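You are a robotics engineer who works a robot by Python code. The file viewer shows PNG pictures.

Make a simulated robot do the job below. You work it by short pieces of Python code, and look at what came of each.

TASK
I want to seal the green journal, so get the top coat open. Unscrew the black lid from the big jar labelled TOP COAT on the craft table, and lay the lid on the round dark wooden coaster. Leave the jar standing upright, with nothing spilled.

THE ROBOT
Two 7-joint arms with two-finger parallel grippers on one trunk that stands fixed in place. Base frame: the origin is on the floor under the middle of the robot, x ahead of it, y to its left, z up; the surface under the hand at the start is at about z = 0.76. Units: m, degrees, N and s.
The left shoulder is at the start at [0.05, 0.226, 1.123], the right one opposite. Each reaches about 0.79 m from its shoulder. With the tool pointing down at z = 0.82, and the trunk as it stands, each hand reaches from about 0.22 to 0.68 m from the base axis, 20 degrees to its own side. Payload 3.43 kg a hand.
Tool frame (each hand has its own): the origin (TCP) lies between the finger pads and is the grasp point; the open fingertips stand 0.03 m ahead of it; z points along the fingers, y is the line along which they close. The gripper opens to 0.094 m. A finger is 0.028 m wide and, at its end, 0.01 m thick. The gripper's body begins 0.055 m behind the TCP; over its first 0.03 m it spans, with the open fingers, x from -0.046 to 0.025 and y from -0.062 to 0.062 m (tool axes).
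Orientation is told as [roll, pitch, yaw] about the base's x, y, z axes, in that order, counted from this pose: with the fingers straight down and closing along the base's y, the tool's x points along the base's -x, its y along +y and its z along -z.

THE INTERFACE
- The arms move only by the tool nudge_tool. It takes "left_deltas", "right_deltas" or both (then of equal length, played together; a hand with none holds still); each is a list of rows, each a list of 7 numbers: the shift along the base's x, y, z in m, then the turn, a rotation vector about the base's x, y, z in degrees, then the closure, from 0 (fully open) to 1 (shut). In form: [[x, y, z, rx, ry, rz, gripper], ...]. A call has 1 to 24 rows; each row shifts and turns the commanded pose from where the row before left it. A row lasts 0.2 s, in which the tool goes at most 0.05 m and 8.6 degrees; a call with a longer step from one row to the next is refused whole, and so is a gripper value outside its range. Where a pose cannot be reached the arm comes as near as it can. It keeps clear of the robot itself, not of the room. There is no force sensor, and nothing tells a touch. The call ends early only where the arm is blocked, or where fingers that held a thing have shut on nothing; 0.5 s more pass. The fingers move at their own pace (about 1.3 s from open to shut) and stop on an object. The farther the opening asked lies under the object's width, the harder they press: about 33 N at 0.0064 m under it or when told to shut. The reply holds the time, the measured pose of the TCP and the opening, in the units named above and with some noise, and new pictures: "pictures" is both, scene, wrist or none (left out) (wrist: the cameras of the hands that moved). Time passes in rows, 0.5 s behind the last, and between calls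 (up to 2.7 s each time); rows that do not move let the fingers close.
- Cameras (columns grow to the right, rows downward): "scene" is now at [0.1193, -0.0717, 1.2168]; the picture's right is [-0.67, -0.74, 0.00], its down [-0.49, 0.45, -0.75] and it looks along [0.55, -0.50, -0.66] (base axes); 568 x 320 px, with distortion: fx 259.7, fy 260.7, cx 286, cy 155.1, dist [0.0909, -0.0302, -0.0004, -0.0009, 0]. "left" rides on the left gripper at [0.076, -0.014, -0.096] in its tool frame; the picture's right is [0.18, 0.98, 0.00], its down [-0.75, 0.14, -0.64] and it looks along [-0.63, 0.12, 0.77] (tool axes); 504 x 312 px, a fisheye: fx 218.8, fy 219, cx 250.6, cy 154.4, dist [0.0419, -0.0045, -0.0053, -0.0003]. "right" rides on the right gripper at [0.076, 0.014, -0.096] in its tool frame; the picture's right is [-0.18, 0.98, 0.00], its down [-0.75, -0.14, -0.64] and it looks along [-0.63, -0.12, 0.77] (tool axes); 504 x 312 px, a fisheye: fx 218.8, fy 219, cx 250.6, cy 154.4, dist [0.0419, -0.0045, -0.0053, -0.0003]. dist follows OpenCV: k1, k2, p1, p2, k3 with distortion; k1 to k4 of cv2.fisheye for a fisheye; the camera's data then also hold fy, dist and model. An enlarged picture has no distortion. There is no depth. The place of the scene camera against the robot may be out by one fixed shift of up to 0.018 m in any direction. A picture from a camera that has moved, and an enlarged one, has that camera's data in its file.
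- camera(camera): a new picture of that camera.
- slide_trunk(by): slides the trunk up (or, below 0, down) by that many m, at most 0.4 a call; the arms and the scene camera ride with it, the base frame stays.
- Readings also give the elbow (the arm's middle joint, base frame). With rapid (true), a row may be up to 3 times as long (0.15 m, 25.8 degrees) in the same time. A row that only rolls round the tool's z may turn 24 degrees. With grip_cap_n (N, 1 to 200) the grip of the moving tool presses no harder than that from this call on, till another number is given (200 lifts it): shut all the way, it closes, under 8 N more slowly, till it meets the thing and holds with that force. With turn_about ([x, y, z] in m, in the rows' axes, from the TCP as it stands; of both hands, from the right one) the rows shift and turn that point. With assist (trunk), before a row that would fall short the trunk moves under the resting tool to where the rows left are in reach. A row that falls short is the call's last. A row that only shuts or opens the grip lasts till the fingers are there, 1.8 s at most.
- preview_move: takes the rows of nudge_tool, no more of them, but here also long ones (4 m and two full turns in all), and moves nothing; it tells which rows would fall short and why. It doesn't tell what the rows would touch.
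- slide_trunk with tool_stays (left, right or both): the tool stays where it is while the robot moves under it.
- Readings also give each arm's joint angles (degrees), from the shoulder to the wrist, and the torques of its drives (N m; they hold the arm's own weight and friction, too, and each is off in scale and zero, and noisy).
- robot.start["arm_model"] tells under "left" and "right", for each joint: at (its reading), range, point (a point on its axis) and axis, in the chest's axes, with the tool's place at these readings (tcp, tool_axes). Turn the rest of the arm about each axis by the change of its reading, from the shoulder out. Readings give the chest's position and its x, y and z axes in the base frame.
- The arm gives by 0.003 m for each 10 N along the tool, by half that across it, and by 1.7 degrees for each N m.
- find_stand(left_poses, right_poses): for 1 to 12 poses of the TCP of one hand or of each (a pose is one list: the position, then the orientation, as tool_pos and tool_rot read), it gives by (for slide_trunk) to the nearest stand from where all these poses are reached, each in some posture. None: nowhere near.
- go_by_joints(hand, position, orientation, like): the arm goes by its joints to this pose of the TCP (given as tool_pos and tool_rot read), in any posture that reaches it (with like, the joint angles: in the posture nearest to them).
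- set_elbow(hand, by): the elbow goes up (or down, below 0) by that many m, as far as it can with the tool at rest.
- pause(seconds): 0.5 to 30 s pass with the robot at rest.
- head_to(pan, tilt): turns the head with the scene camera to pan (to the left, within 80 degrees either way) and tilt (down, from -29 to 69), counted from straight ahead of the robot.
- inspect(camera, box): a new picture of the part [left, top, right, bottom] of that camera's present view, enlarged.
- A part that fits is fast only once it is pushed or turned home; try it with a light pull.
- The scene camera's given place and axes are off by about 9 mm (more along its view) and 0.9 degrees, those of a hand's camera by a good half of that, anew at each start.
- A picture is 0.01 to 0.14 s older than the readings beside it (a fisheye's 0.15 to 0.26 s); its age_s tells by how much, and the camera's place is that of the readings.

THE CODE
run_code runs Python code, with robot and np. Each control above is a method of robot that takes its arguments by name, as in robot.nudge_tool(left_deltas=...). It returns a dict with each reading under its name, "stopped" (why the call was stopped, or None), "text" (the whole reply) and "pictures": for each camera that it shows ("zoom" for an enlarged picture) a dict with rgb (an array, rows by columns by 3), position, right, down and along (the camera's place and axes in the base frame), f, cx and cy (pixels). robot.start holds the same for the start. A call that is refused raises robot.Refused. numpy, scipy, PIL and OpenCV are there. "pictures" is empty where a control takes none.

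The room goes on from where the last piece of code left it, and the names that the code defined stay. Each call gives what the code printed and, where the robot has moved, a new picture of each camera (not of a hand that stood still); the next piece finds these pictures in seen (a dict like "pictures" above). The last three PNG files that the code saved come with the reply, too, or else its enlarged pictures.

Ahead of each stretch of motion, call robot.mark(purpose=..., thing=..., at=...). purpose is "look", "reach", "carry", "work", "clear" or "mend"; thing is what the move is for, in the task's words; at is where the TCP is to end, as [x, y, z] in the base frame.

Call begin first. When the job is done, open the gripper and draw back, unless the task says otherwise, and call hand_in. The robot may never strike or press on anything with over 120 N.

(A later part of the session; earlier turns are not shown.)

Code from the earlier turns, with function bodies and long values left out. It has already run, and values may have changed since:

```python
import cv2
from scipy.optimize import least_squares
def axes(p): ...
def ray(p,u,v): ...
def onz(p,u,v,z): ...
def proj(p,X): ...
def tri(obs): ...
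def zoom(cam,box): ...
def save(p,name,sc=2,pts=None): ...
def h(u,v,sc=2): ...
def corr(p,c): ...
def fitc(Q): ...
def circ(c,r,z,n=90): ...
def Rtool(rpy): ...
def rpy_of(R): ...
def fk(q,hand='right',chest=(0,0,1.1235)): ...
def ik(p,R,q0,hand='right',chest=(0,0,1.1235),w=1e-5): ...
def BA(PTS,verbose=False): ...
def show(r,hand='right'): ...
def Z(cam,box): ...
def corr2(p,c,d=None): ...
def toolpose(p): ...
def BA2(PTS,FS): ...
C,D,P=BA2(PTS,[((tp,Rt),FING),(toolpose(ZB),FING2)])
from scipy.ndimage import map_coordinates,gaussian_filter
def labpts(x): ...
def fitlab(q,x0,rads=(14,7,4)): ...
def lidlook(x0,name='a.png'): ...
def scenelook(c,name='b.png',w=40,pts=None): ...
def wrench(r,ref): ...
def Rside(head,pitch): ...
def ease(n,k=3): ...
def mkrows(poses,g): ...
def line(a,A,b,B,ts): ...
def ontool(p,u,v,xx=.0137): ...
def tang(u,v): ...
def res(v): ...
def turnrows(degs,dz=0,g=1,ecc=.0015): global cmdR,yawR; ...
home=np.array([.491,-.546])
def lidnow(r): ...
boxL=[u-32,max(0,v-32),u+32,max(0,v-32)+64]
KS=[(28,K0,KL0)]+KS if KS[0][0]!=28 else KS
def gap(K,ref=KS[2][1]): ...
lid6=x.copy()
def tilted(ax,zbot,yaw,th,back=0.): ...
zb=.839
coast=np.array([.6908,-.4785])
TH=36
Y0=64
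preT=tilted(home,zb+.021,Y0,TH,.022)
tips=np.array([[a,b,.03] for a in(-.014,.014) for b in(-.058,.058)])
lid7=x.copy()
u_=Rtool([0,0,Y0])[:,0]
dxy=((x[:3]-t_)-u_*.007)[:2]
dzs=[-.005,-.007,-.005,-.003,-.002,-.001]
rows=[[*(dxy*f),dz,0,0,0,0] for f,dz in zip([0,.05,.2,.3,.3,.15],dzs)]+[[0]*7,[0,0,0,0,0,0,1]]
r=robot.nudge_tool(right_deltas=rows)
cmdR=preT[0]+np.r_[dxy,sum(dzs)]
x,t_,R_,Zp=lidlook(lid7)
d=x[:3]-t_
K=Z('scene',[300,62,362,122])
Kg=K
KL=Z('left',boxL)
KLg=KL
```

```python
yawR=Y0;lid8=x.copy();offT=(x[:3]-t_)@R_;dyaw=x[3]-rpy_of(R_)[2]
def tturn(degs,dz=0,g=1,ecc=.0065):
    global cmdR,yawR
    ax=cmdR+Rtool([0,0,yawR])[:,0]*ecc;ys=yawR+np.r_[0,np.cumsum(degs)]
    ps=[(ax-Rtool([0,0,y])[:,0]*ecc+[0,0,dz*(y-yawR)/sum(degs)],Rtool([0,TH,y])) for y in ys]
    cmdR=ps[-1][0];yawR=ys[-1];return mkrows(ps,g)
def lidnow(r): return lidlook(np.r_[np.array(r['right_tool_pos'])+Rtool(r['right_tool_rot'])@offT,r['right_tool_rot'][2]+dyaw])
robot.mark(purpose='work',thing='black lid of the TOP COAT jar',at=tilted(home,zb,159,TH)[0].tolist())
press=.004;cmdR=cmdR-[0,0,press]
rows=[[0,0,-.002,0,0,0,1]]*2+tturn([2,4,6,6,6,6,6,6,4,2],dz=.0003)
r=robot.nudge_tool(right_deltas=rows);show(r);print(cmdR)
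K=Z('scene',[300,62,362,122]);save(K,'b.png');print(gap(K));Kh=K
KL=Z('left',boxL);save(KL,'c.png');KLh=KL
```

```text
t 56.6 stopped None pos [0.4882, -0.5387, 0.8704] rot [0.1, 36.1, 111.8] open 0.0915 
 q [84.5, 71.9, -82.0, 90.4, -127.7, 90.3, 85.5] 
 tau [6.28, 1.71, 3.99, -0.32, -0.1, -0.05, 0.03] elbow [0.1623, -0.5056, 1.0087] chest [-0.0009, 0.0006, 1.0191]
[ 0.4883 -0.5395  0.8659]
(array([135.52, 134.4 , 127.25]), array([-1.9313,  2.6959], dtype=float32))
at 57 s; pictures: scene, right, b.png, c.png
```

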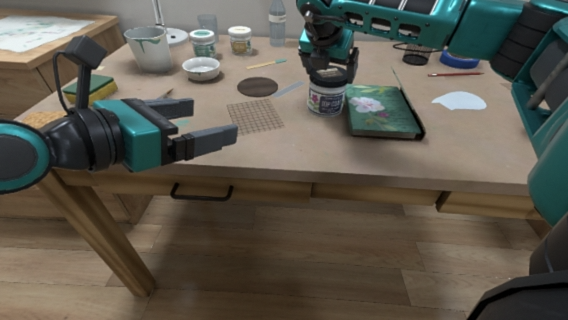

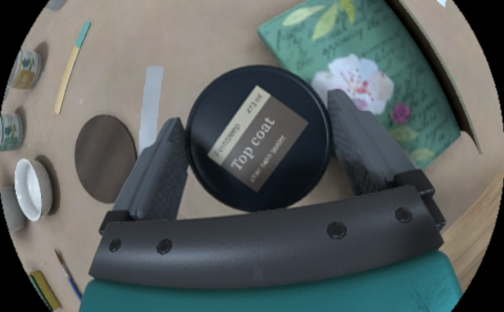

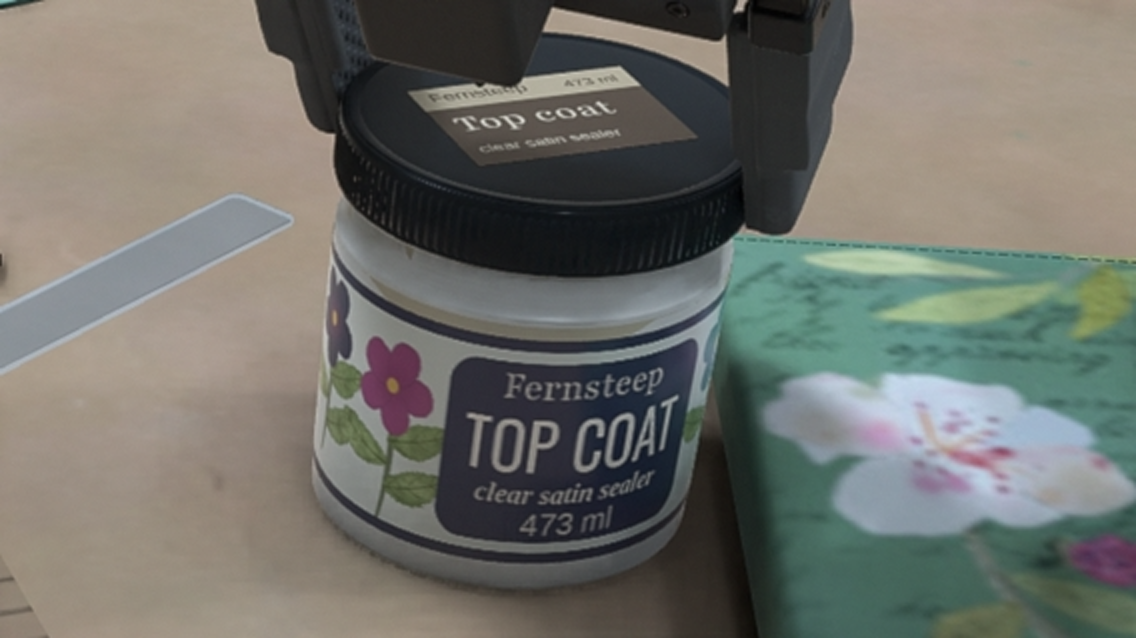

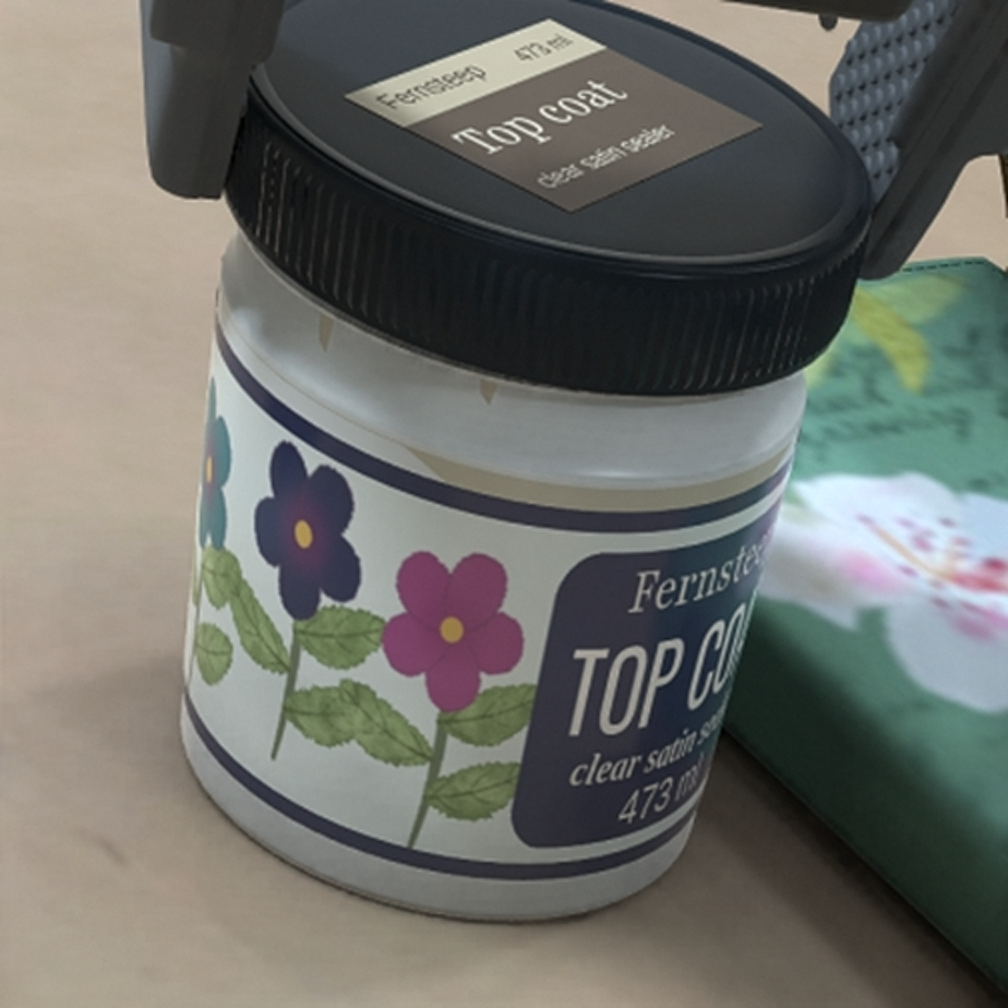

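```python
def gaps(K,cols,r0,r1):
    g=cv2.cvtColor(np.ascontiguousarray(K['rgb']),cv2.COLOR_RGB2GRAY).astype(float);out=[]
    for c in cols:
        pr=gaussian_filter(g[r0:r1,c-1:c+2].mean(1),.7);d=np.gradient(pr)
        def sub(k): return k+.5*(d[k-1]-d[k+1])/(d[k-1]-2*d[k]+d[k+1])
        k2=np.argmin(d[20:-3])+20;k1=np.argmax(d[2:k2-6])+2
        out.append((sub(k1)+r0,sub(k2)+r0))
    return np.array(out)
def rise(K,cols,r0,r1):
    q=corr(K,C);e=gaps(K,cols,r0,r1)
    A=np.array([onz(q,c,v,.8235) for c,v in zip(cols,e[:,1])])
    c0=least_squares(lambda c:np.linalg.norm(A[:,:2]-c,axis=1)-.045,home,loss='cauchy',f_scale=.0003).x
    zs=[]
    for c,v in zip(cols,e[:,0]):
        d=ray(q,c,v);o=q['position'];w=o[:2]-c0;a=d[:2]@d[:2];b=w@d[:2];t=(-b-np.sqrt(max(0,b*b-a*(w@w-.0462**2))))/a;zs.append(o[2]+t*d[2])
    zs=(np.array(zs)-.8235)*1000;return c0,[round(float(np.median(a)),2) for a in np.array_split(zs,4)]
for n,KL in [(a,k) for a,_,k in KS]+[('350g',KLg),(393,KLh)]: print(n,rise(KL,list(range(200,360,2)),155,275))
for n,K in [(a,k) for a,k,_ in KS]+[('350g',Kg),(393,Kh)]: print(n,rise(K,list(range(255,335,1)),120,175))
x,t_,R_,Zp=lidnow(r)
```

```text
28 (array([ 0.488 , -0.5448]), [10.95, 2.6, -2.22, -2.05])
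64 (array([ 0.4906, -0.5455]), [11.46, 11.45, 11.46, -2.13])
206.80000000000004 (array([ 0.4908, -0.5449]), [4.15, 4.34, 4.14, 2.01])
349.6000000000001 (array([ 0.4909, -0.5457]), [12.33, 15.38, 15.47, -2.05])
350g (array([ 0.4895, -0.5309]), [20.14, 20.22, 3.21, 3.32])
393 (array([ 0.4893, -0.5344]), [14.78, 14.96, 15.25, 15.3])
28 (array([ 0.4934, -0.547 ]), [11.05, 11.02, 11.02, 11.11])
64 (array([ 0.493 , -0.5466]), [13.46, 14.64, 10.17, 11.69])
206.80000000000004 (array([ 0.4934, -0.5465]), [13.51, 13.41, 13.44, 13.56])
349.6000000000001 (array([ 0.4935, -0.5466]), [15.54, 15.44, 15.47, 15.51])
350g (array([ 0.4933, -0.5478]), [15.62, 15.57, 15.58, 10.61])
393 (array([ 0.4938, -0.5446]), [15.68, 15.59, 15.53, 15.56])
lid [ 0.4902 -0.5425  0.8539 27.7026] err 0.01 in tool [-0.0049 -0.0002  0.0175] tool [ 0.4877 -0.5366  0.8709] [  0.0507  36.2048 111.7961]
at 57 s; pictures: a.png
```

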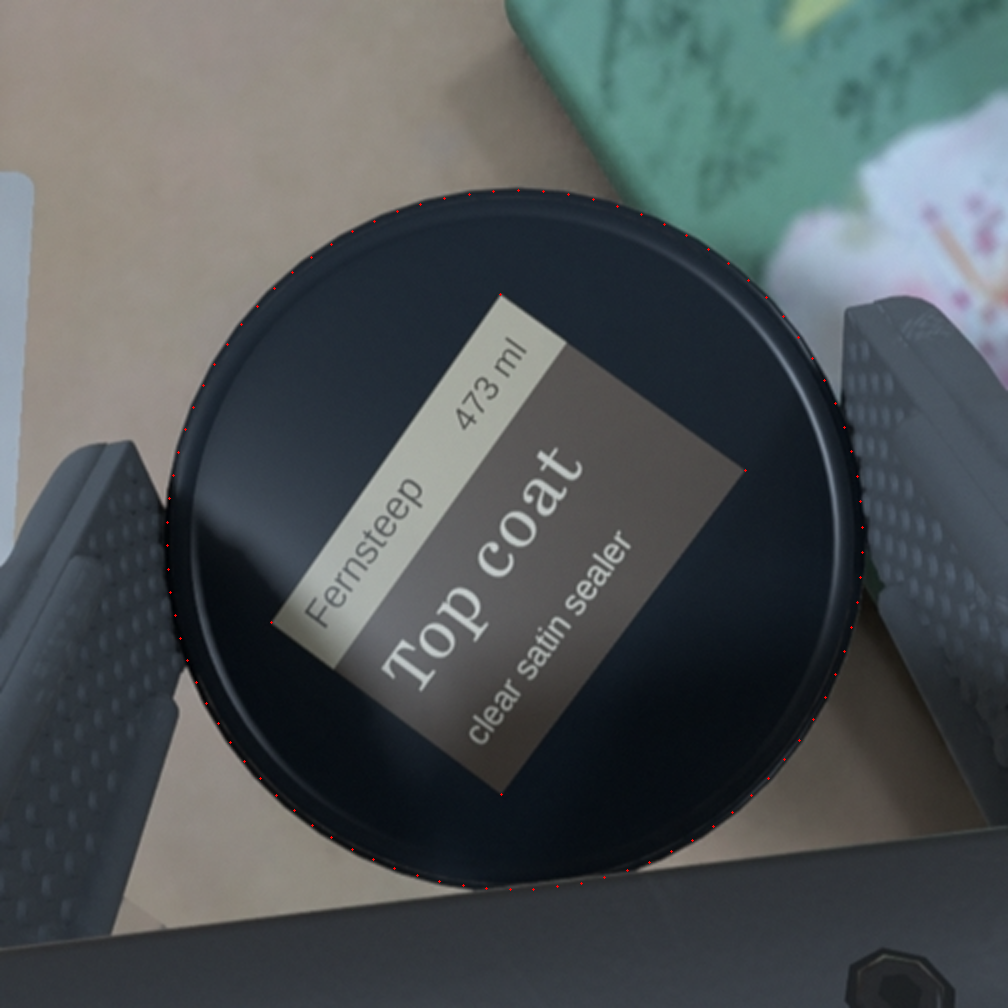

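```python
endT=np.r_[coast,.799]-Rtool([0,0,159])[:,0]*.0065
robot.mark(purpose='carry',thing='black lid',at=endT.tolist())
dzs=[.002,.002,.002,.002,.002]
r=robot.nudge_tool(right_deltas=[[0,0,d,0,0,0,1] for d in dzs]);cmdR=cmdR+[0,0,sum(dzs)];show(r);print(cmdR)
K=Z('scene',[300,62,362,122]);save(K,'b.png');print(rise(K,list(range(255,335,1)),112,175))
KL=Z('left',boxL);save(KL,'c.png')
```

```text
t 57.9 stopped None pos [0.4885, -0.5392, 0.876] rot [0.1, 36.1, 111.9] open 0.0915 
 q [84.9, 72.1, -81.6, 90.4, -127.5, 90.8, 84.7] 
 tau [10.61, 1.04, 6.39, -0.26, -0.65, 0.03, 0.0] elbow [0.1617, -0.5092, 1.0112] chest [-0.0004, -0.0005, 1.0183]
[ 0.4883 -0.5395  0.8759]
(array([ 0.4934, -0.5464]), [21.01, 20.89, 20.9, 20.84])
at 58 s; pictures: scene, right, b.png, c.png
```

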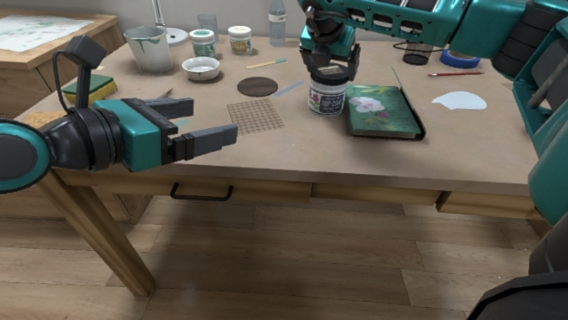

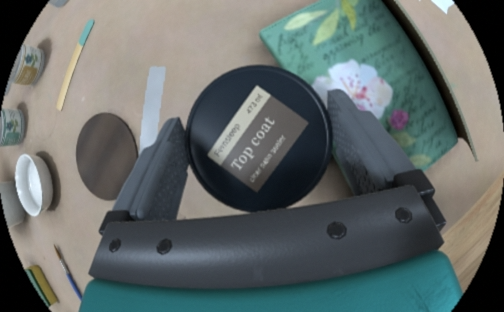

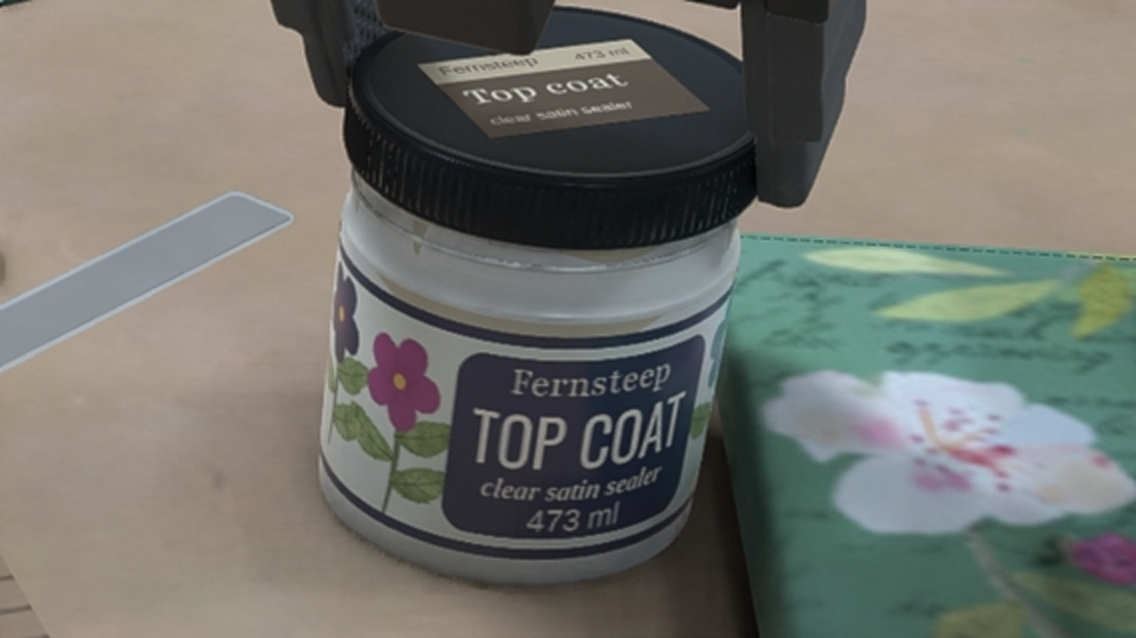

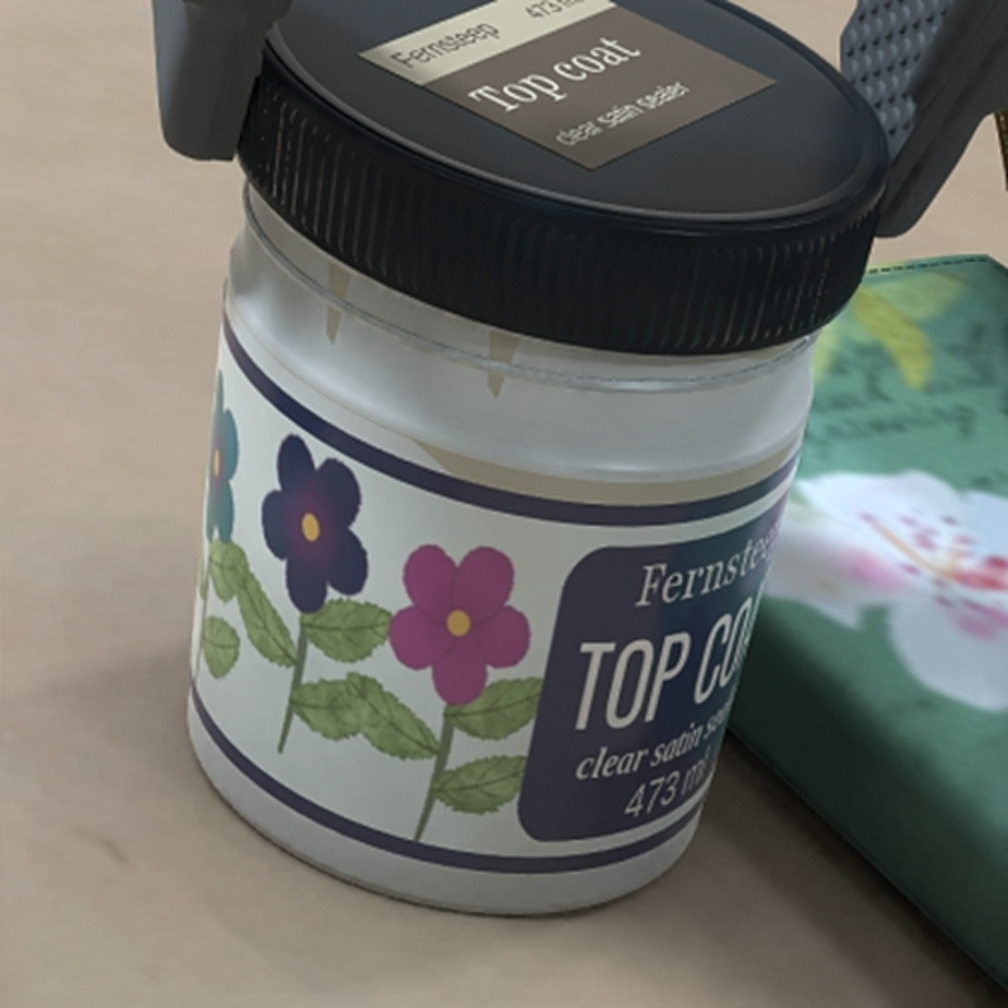

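```python
z0=cmdR[2];ztop=z0+.024;zend=.817
fs=np.r_[0,0,0,ease(15,4)]
def zprof(f):
    t=np.clip((f-.45)/.55,0,1);return ztop+(zend-ztop)*t**1.5
zs=np.r_[z0,z0+.005,z0+.013,z0+.020,[zprof(f) for f in fs[4:]]]
ps=[(np.r_[cmdR[:2]+(endT[:2]-cmdR[:2])*f,z],Rtool([0,TH,yawR+(159-yawR)*f])) for f,z in zip(fs,zs)]
body=np.array([[a,b,c] for a in(-.046,.025) for b in np.linspace(-.066,.066,5) for c in(-.055,-.09,-.13)])
cl=[]
for p_,R2_ in ps[3:]:
    lb=p_+R2_@offT;Q=np.r_[body@R2_.T+p_,tips@R2_.T+p_,circ(lb,.0465,lb[2]-.016)]
    cl.append(np.hypot(np.maximum(0,np.linalg.norm(Q[:,:2]-home,axis=1)-.046),np.maximum(0,Q[:,2]-.85)).min())
print(np.round(cl,3))
rows=mkrows(ps,1);pv=robot.preview_move(right_deltas=rows+[[0,0,-.021,0,0,0,1]])['text'];print(pv)
if 'every row' in pv and min(cl)>.01:
    r=robot.nudge_tool(right_deltas=rows);show(r);cmdR=ps[-1][0];yawR=159;print(cmdR)
```

```text
[0.013 0.017 0.017 0.017 0.017 0.017 0.017 0.025 0.04  0.042 0.035 0.04
 0.046 0.048 0.051]
every row is in reach
t 61.6 stopped None pos [0.6837, -0.4753, 0.8183] rot [0.3, 35.8, 159.2] open 0.0915 
 q [80.7, 41.9, -78.6, 42.1, -113.2, 55.2, 25.5] 
 tau [15.58, 1.72, 4.04, 0.79, -0.32, -0.62, 0.06] elbow [0.288, -0.4151, 0.9865] chest [-0.0003, -0.0005, 1.0186]
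[ 0.6847 -0.4762  0.817 ]
at 62 s; pictures: scene, right
```

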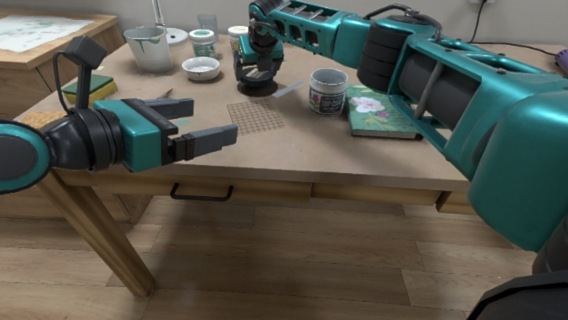

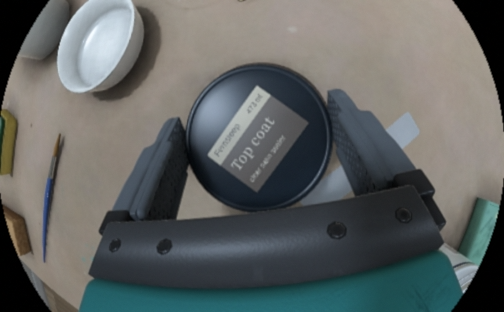

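```python
x,t_,R_,Zp=lidnow(r)
Kc=scenelook(np.r_[coast,.78],w=28,pts=np.r_[circ(coast,.0583,.765),circ(x,.0465,x[2]-.016)])
WL=robot.camera(camera='left')['pictures']['left'];WL['cam']='left';u,v=proj(corr(WL,C),np.r_[coast,.78])[0]
boxC=[u-36,max(0,v-36),u+36,max(0,v-36)+72];KLc=Z('left',boxC);save(KLc,'c.png')
```

```text
lid [ 0.6889 -0.4764  0.8011 74.9273] err 0.03 in tool [-0.0049 -0.0001  0.0176] tool [ 0.683  -0.4742  0.8183] [  0.1538  35.8657 159.0783]
at 62 s; pictures: a.png, b.png, c.png
```

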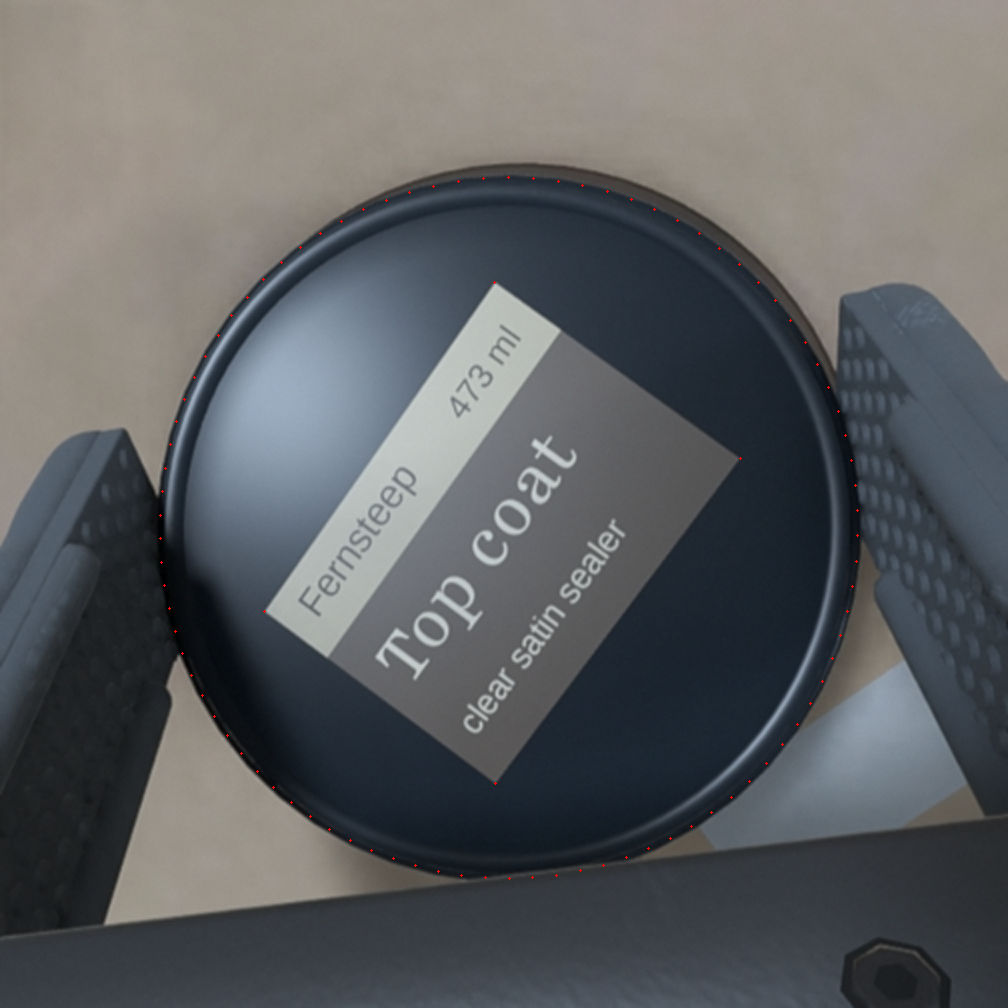

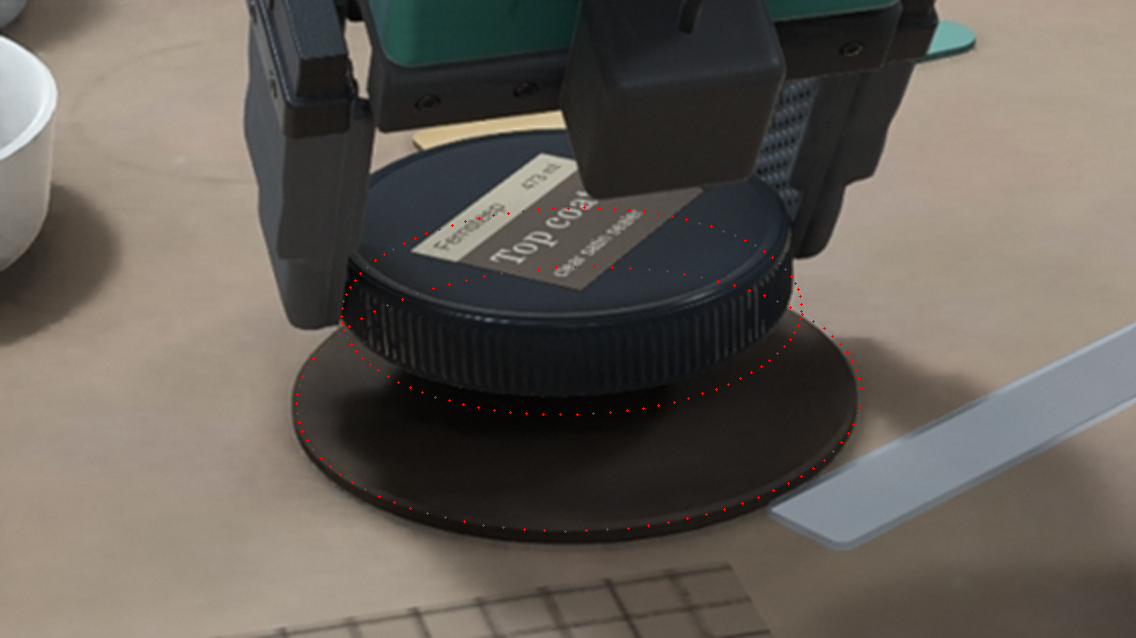

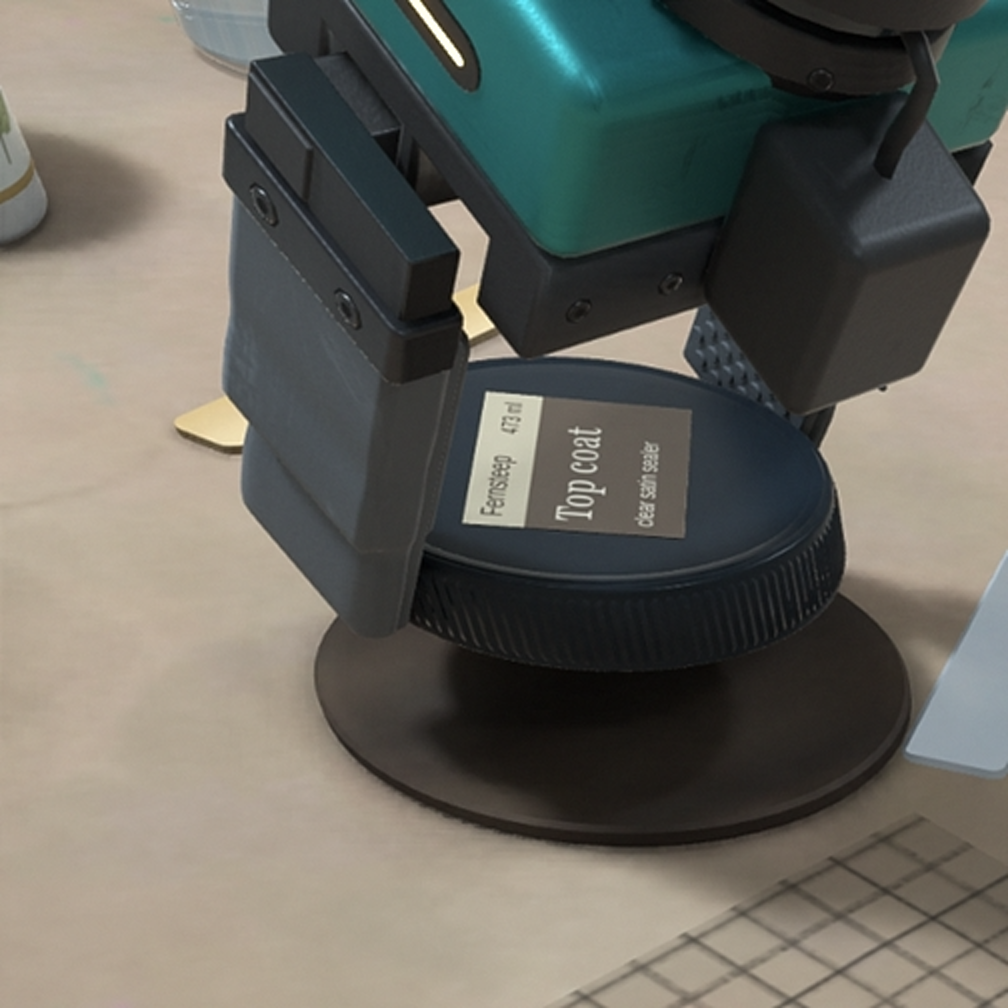

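```python
def fitr(Q,rr):
    Q=np.array(Q)[:,:2];return least_squares(lambda c:np.linalg.norm(Q-c,axis=1)-rr,coast).x
print('wrist',fitr([onz(corr(Zp,C),*h(*a),.764) for a in [(400,184),(520,162),(620,174),(700,210),(770,268),(820,340)]],.0584),x[:2])
for zc in (.7635,.765):
  print(zc,'scene',fitr([onz(corr(Kc,C),*h(*a),zc) for a in [(292,405),(330,470),(430,517),(570,533),(720,507),(820,453),(858,390)]],.0584),'left',fitr([onz(corr(KLc,C),*h(*a),zc) for a in [(314,670),(350,748),(480,813),(640,833),(800,805),(890,745),(911,695)]],.0584))
for nm,K,obs in (('scene',Kc,[(410,251),(541,153),None,(581,291)]),('left',KLc,[(462,524),(485,391),(693,408),(685,538)])):
    for zz in (.801,.803,.805):
        print(nm,zz,np.mean([onz(corr(K,C),*h(*a),zz)-(Pp-x[:3]) for a,Pp in zip(obs,labpts(x)) if a],0))
```

```text
wrist [ 0.6913 -0.4764] [ 0.6889 -0.4764]
0.7635 scene [ 0.6937 -0.479 ] left [ 0.6863 -0.4733]
0.765 scene [ 0.6915 -0.4775] left [ 0.685  -0.4714]
scene 0.801 [ 0.6945 -0.4785  0.801 ]
scene 0.803 [ 0.6909 -0.476   0.803 ]
scene 0.805 [ 0.6872 -0.4735  0.805 ]
left 0.801 [ 0.6867 -0.4782  0.801 ]
left 0.803 [ 0.6843 -0.4745  0.803 ]
left 0.805 [ 0.6819 -0.4707  0.805 ]
at 62 s; pictures: none, as the robot has not moved
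```

```python
r_up=r
rows=[[.002*f,.0003*f,dz,0,0,0,1] for f,dz in zip([.3,.4,.3,0,0],[-.005,-.007,-.005,-.003,-.002])]
r=robot.nudge_tool(right_deltas=rows,pictures='none');show(r);cmdR=cmdR+np.array(rows)[:,:3].sum(0);print(cmdR,wrench(r,r_up))
save(Z('left',boxC),'a.png')
u_=Rtool([0,0,159])[:,0];away=cmdR-u_*.10+[0,0,.13]
robot.mark(purpose='clear',thing='black lid',at=away.tolist())
r=robot.nudge_tool(right_deltas=[[0]*7]);show(r)
save(Z('left',boxC),'b.png')
```

```text
t 62.8 stopped None pos [0.6888, -0.4767, 0.7967] rot [0.1, 35.8, 159.1] open 0.0915 
 q [78.7, 40.1, -78.5, 38.7, -112.7, 52.4, 24.3] 
 tau [14.54, 1.45, 4.0, 0.76, -0.15, -0.46, 0.03] elbow [0.2898, -0.4077, 0.9753] chest [-0.0004, -0.0004, 1.0186]
[ 0.6867 -0.4759  0.795 ] (array([ 0.09,  0.43, -1.53, -0.1 ]), array([ 1.28, -0.55, -1.71,  0.31,  0.18,  0.17]))
t 63.4 stopped None pos [0.6887, -0.4766, 0.7966] rot [0.0, 35.8, 159.0] open 0.0942 
 q [78.7, 40.2, -78.5, 38.9, -112.8, 52.4, 24.4] 
 tau [15.77, 1.14, 3.6, 0.38, -0.22, -0.45, 0.04] elbow [0.2896, -0.405, 0.9758] chest [-0.0004, -0.0005, 1.0186]
at 63 s; pictures: scene, right, a.png, b.png
```

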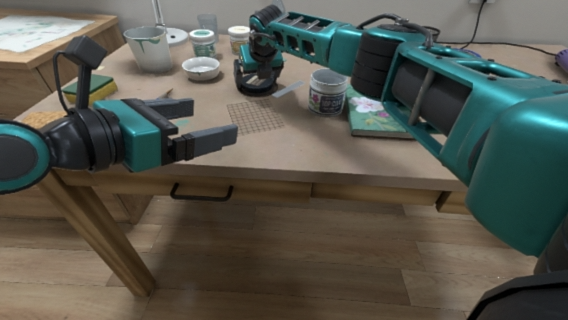

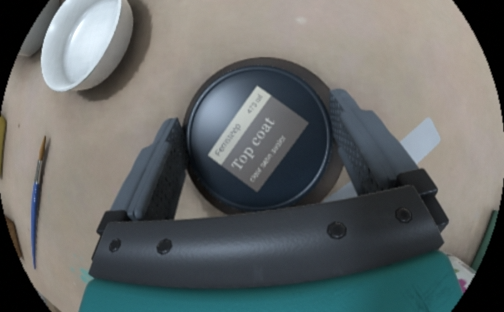

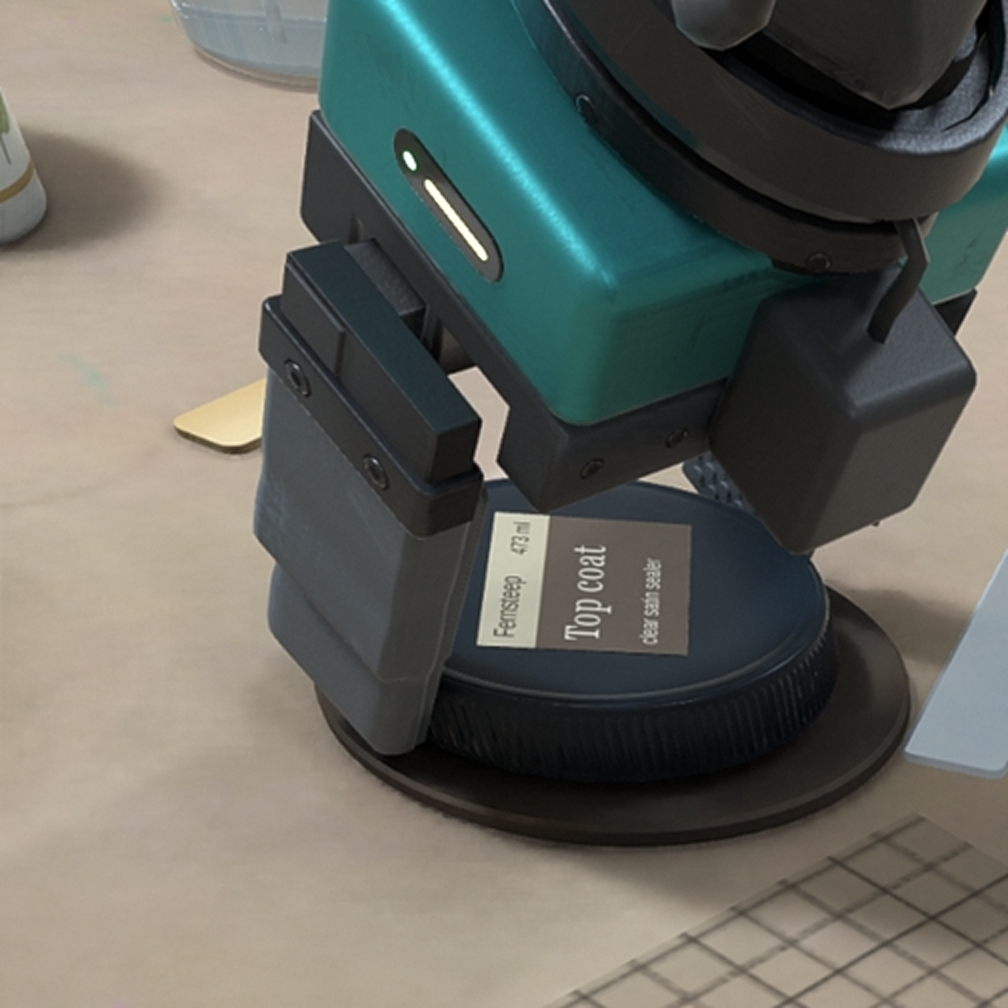

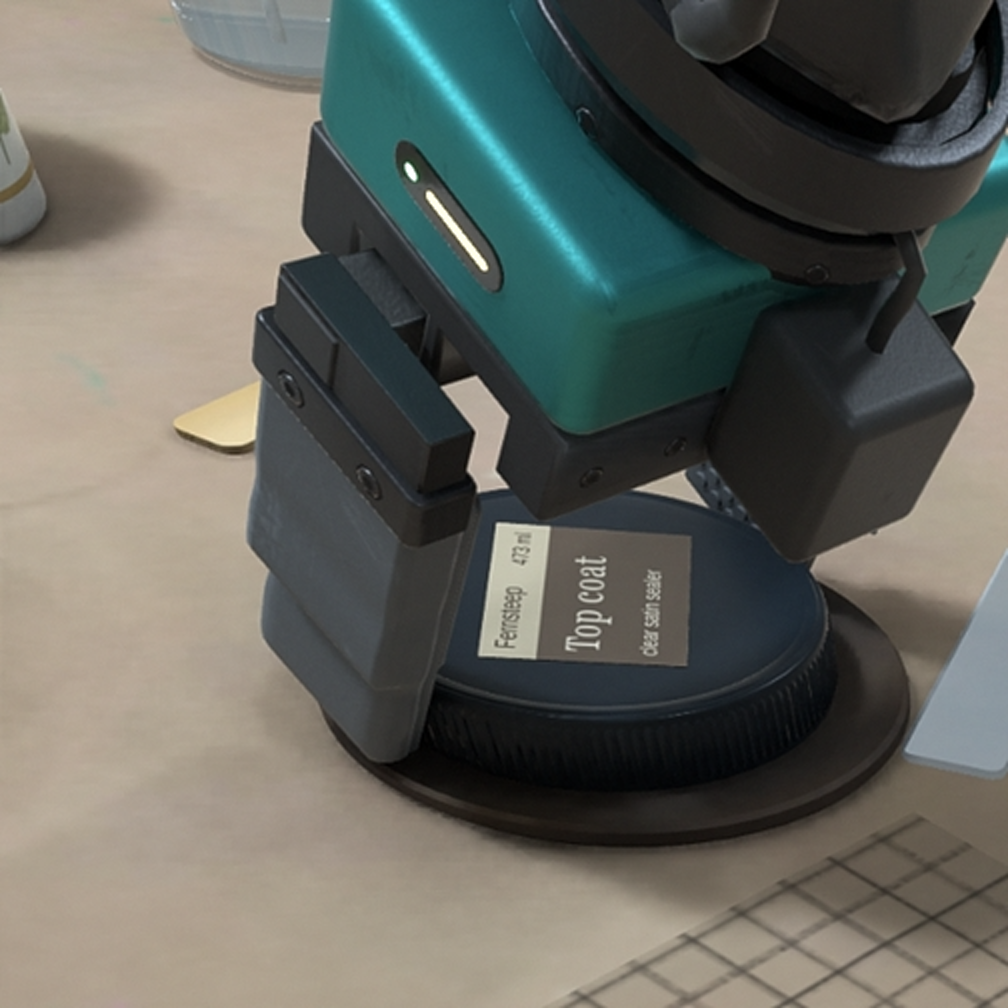

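```python
away=cmdR-u_*.07+[0,0,.165];Rr=Rtool([0,TH,159])
robot.mark(purpose='clear',thing='black lid',at=away.tolist())
w=np.array([4,9,16,28,36,36,30,16.]);rows=mkrows(line(cmdR,Rr,away,Rr,np.cumsum(w)/w.sum()),0)
pv=robot.preview_move(right_deltas=rows)['text'];print(pv)
if 'every row' in pv:
    r=robot.nudge_tool(right_deltas=rows);show(r)
```

```text
every row is in reach
t 65.5 stopped None pos [0.6207, -0.4457, 0.9588] rot [0.1, 35.9, 159.0] open 0.0942 
 q [92.8, 55.2, -75.9, 71.2, -115.1, 76.8, 36.2] 
 tau [13.65, -0.93, 5.67, -0.01, -0.3, -0.47, -0.01] elbow [0.2379, -0.4645, 1.0355] chest [-0.0003, -0.0005, 1.0186]
at 65 s; pictures: scene, right
```

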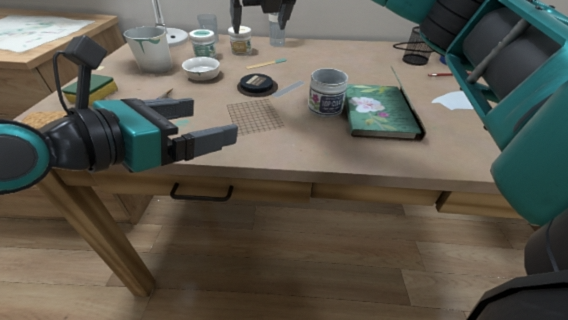

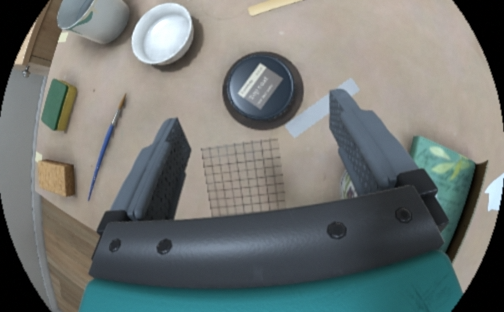

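```python
E1=Z('scene',[225,55,365,135]);save(E1,'a.png')
E2=Z('left',[115,0,300,125]);save(E2,'b.png')
E3=Z('scene',[0,10,440,170]);save(corr(E3,C),'c.png',2,np.array([P[k] for k in ('g1','g2','g3','g4','t1','t2','j4','jf')]))
```

```text
at 65 s; pictures: a.png, b.png, c.png
```

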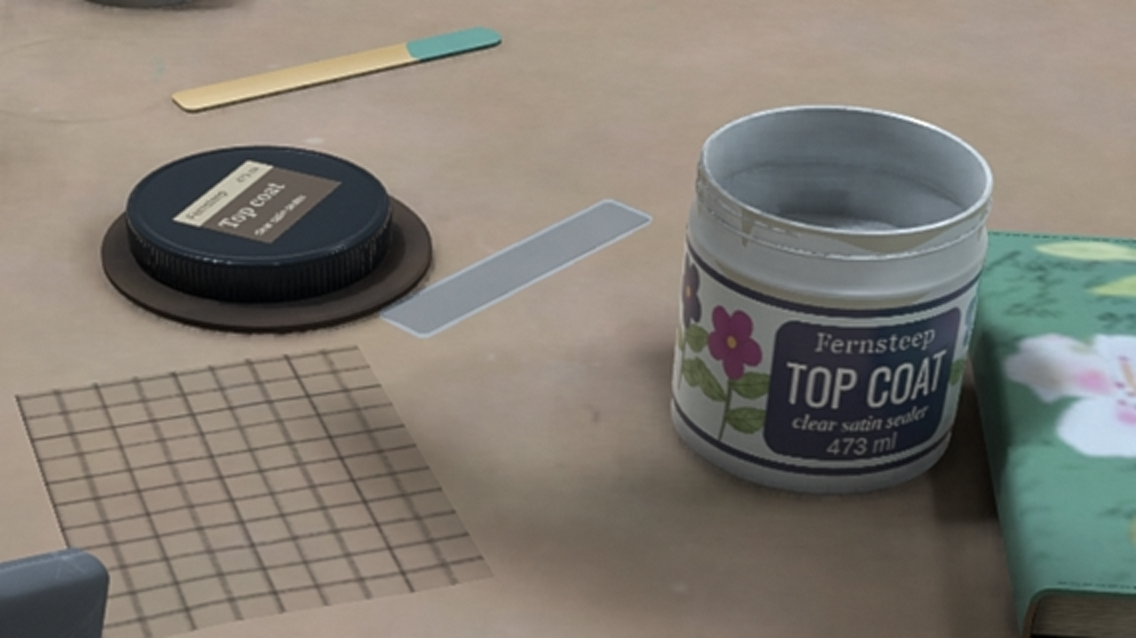

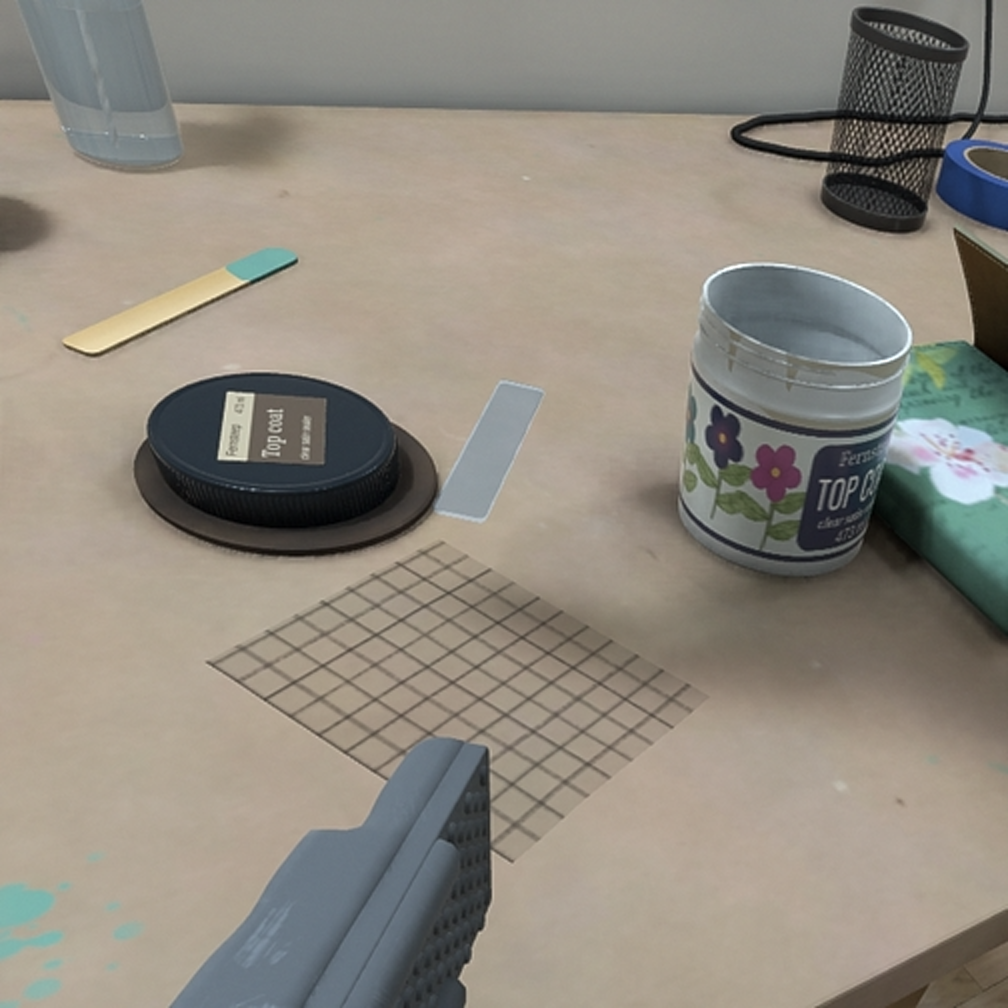

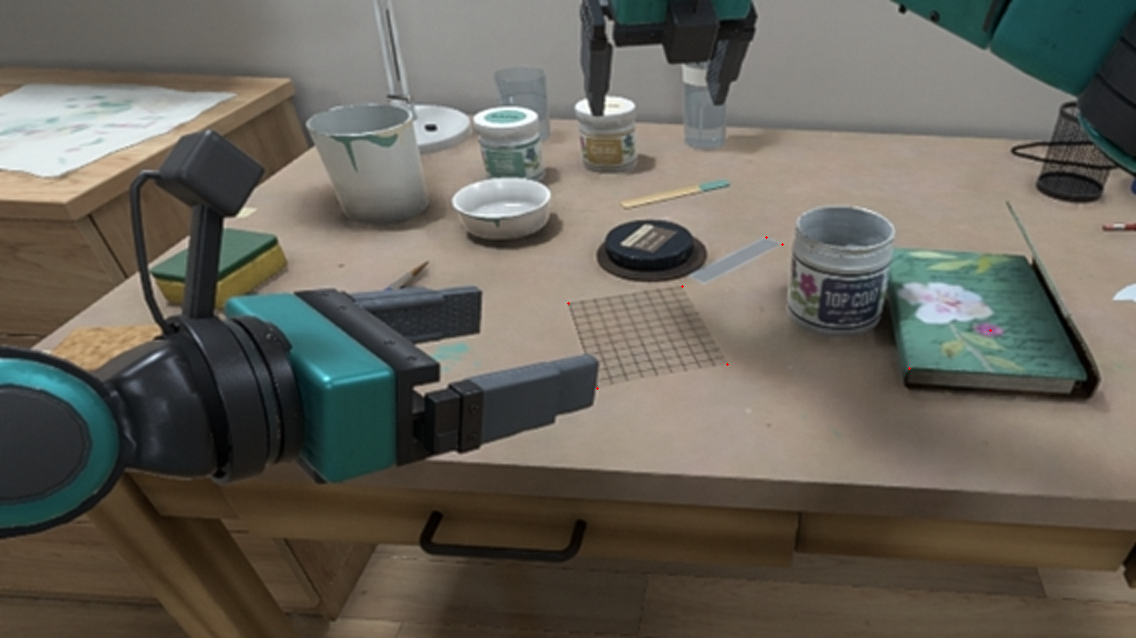

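Request:
hand_in()

```text
Handed in.
```

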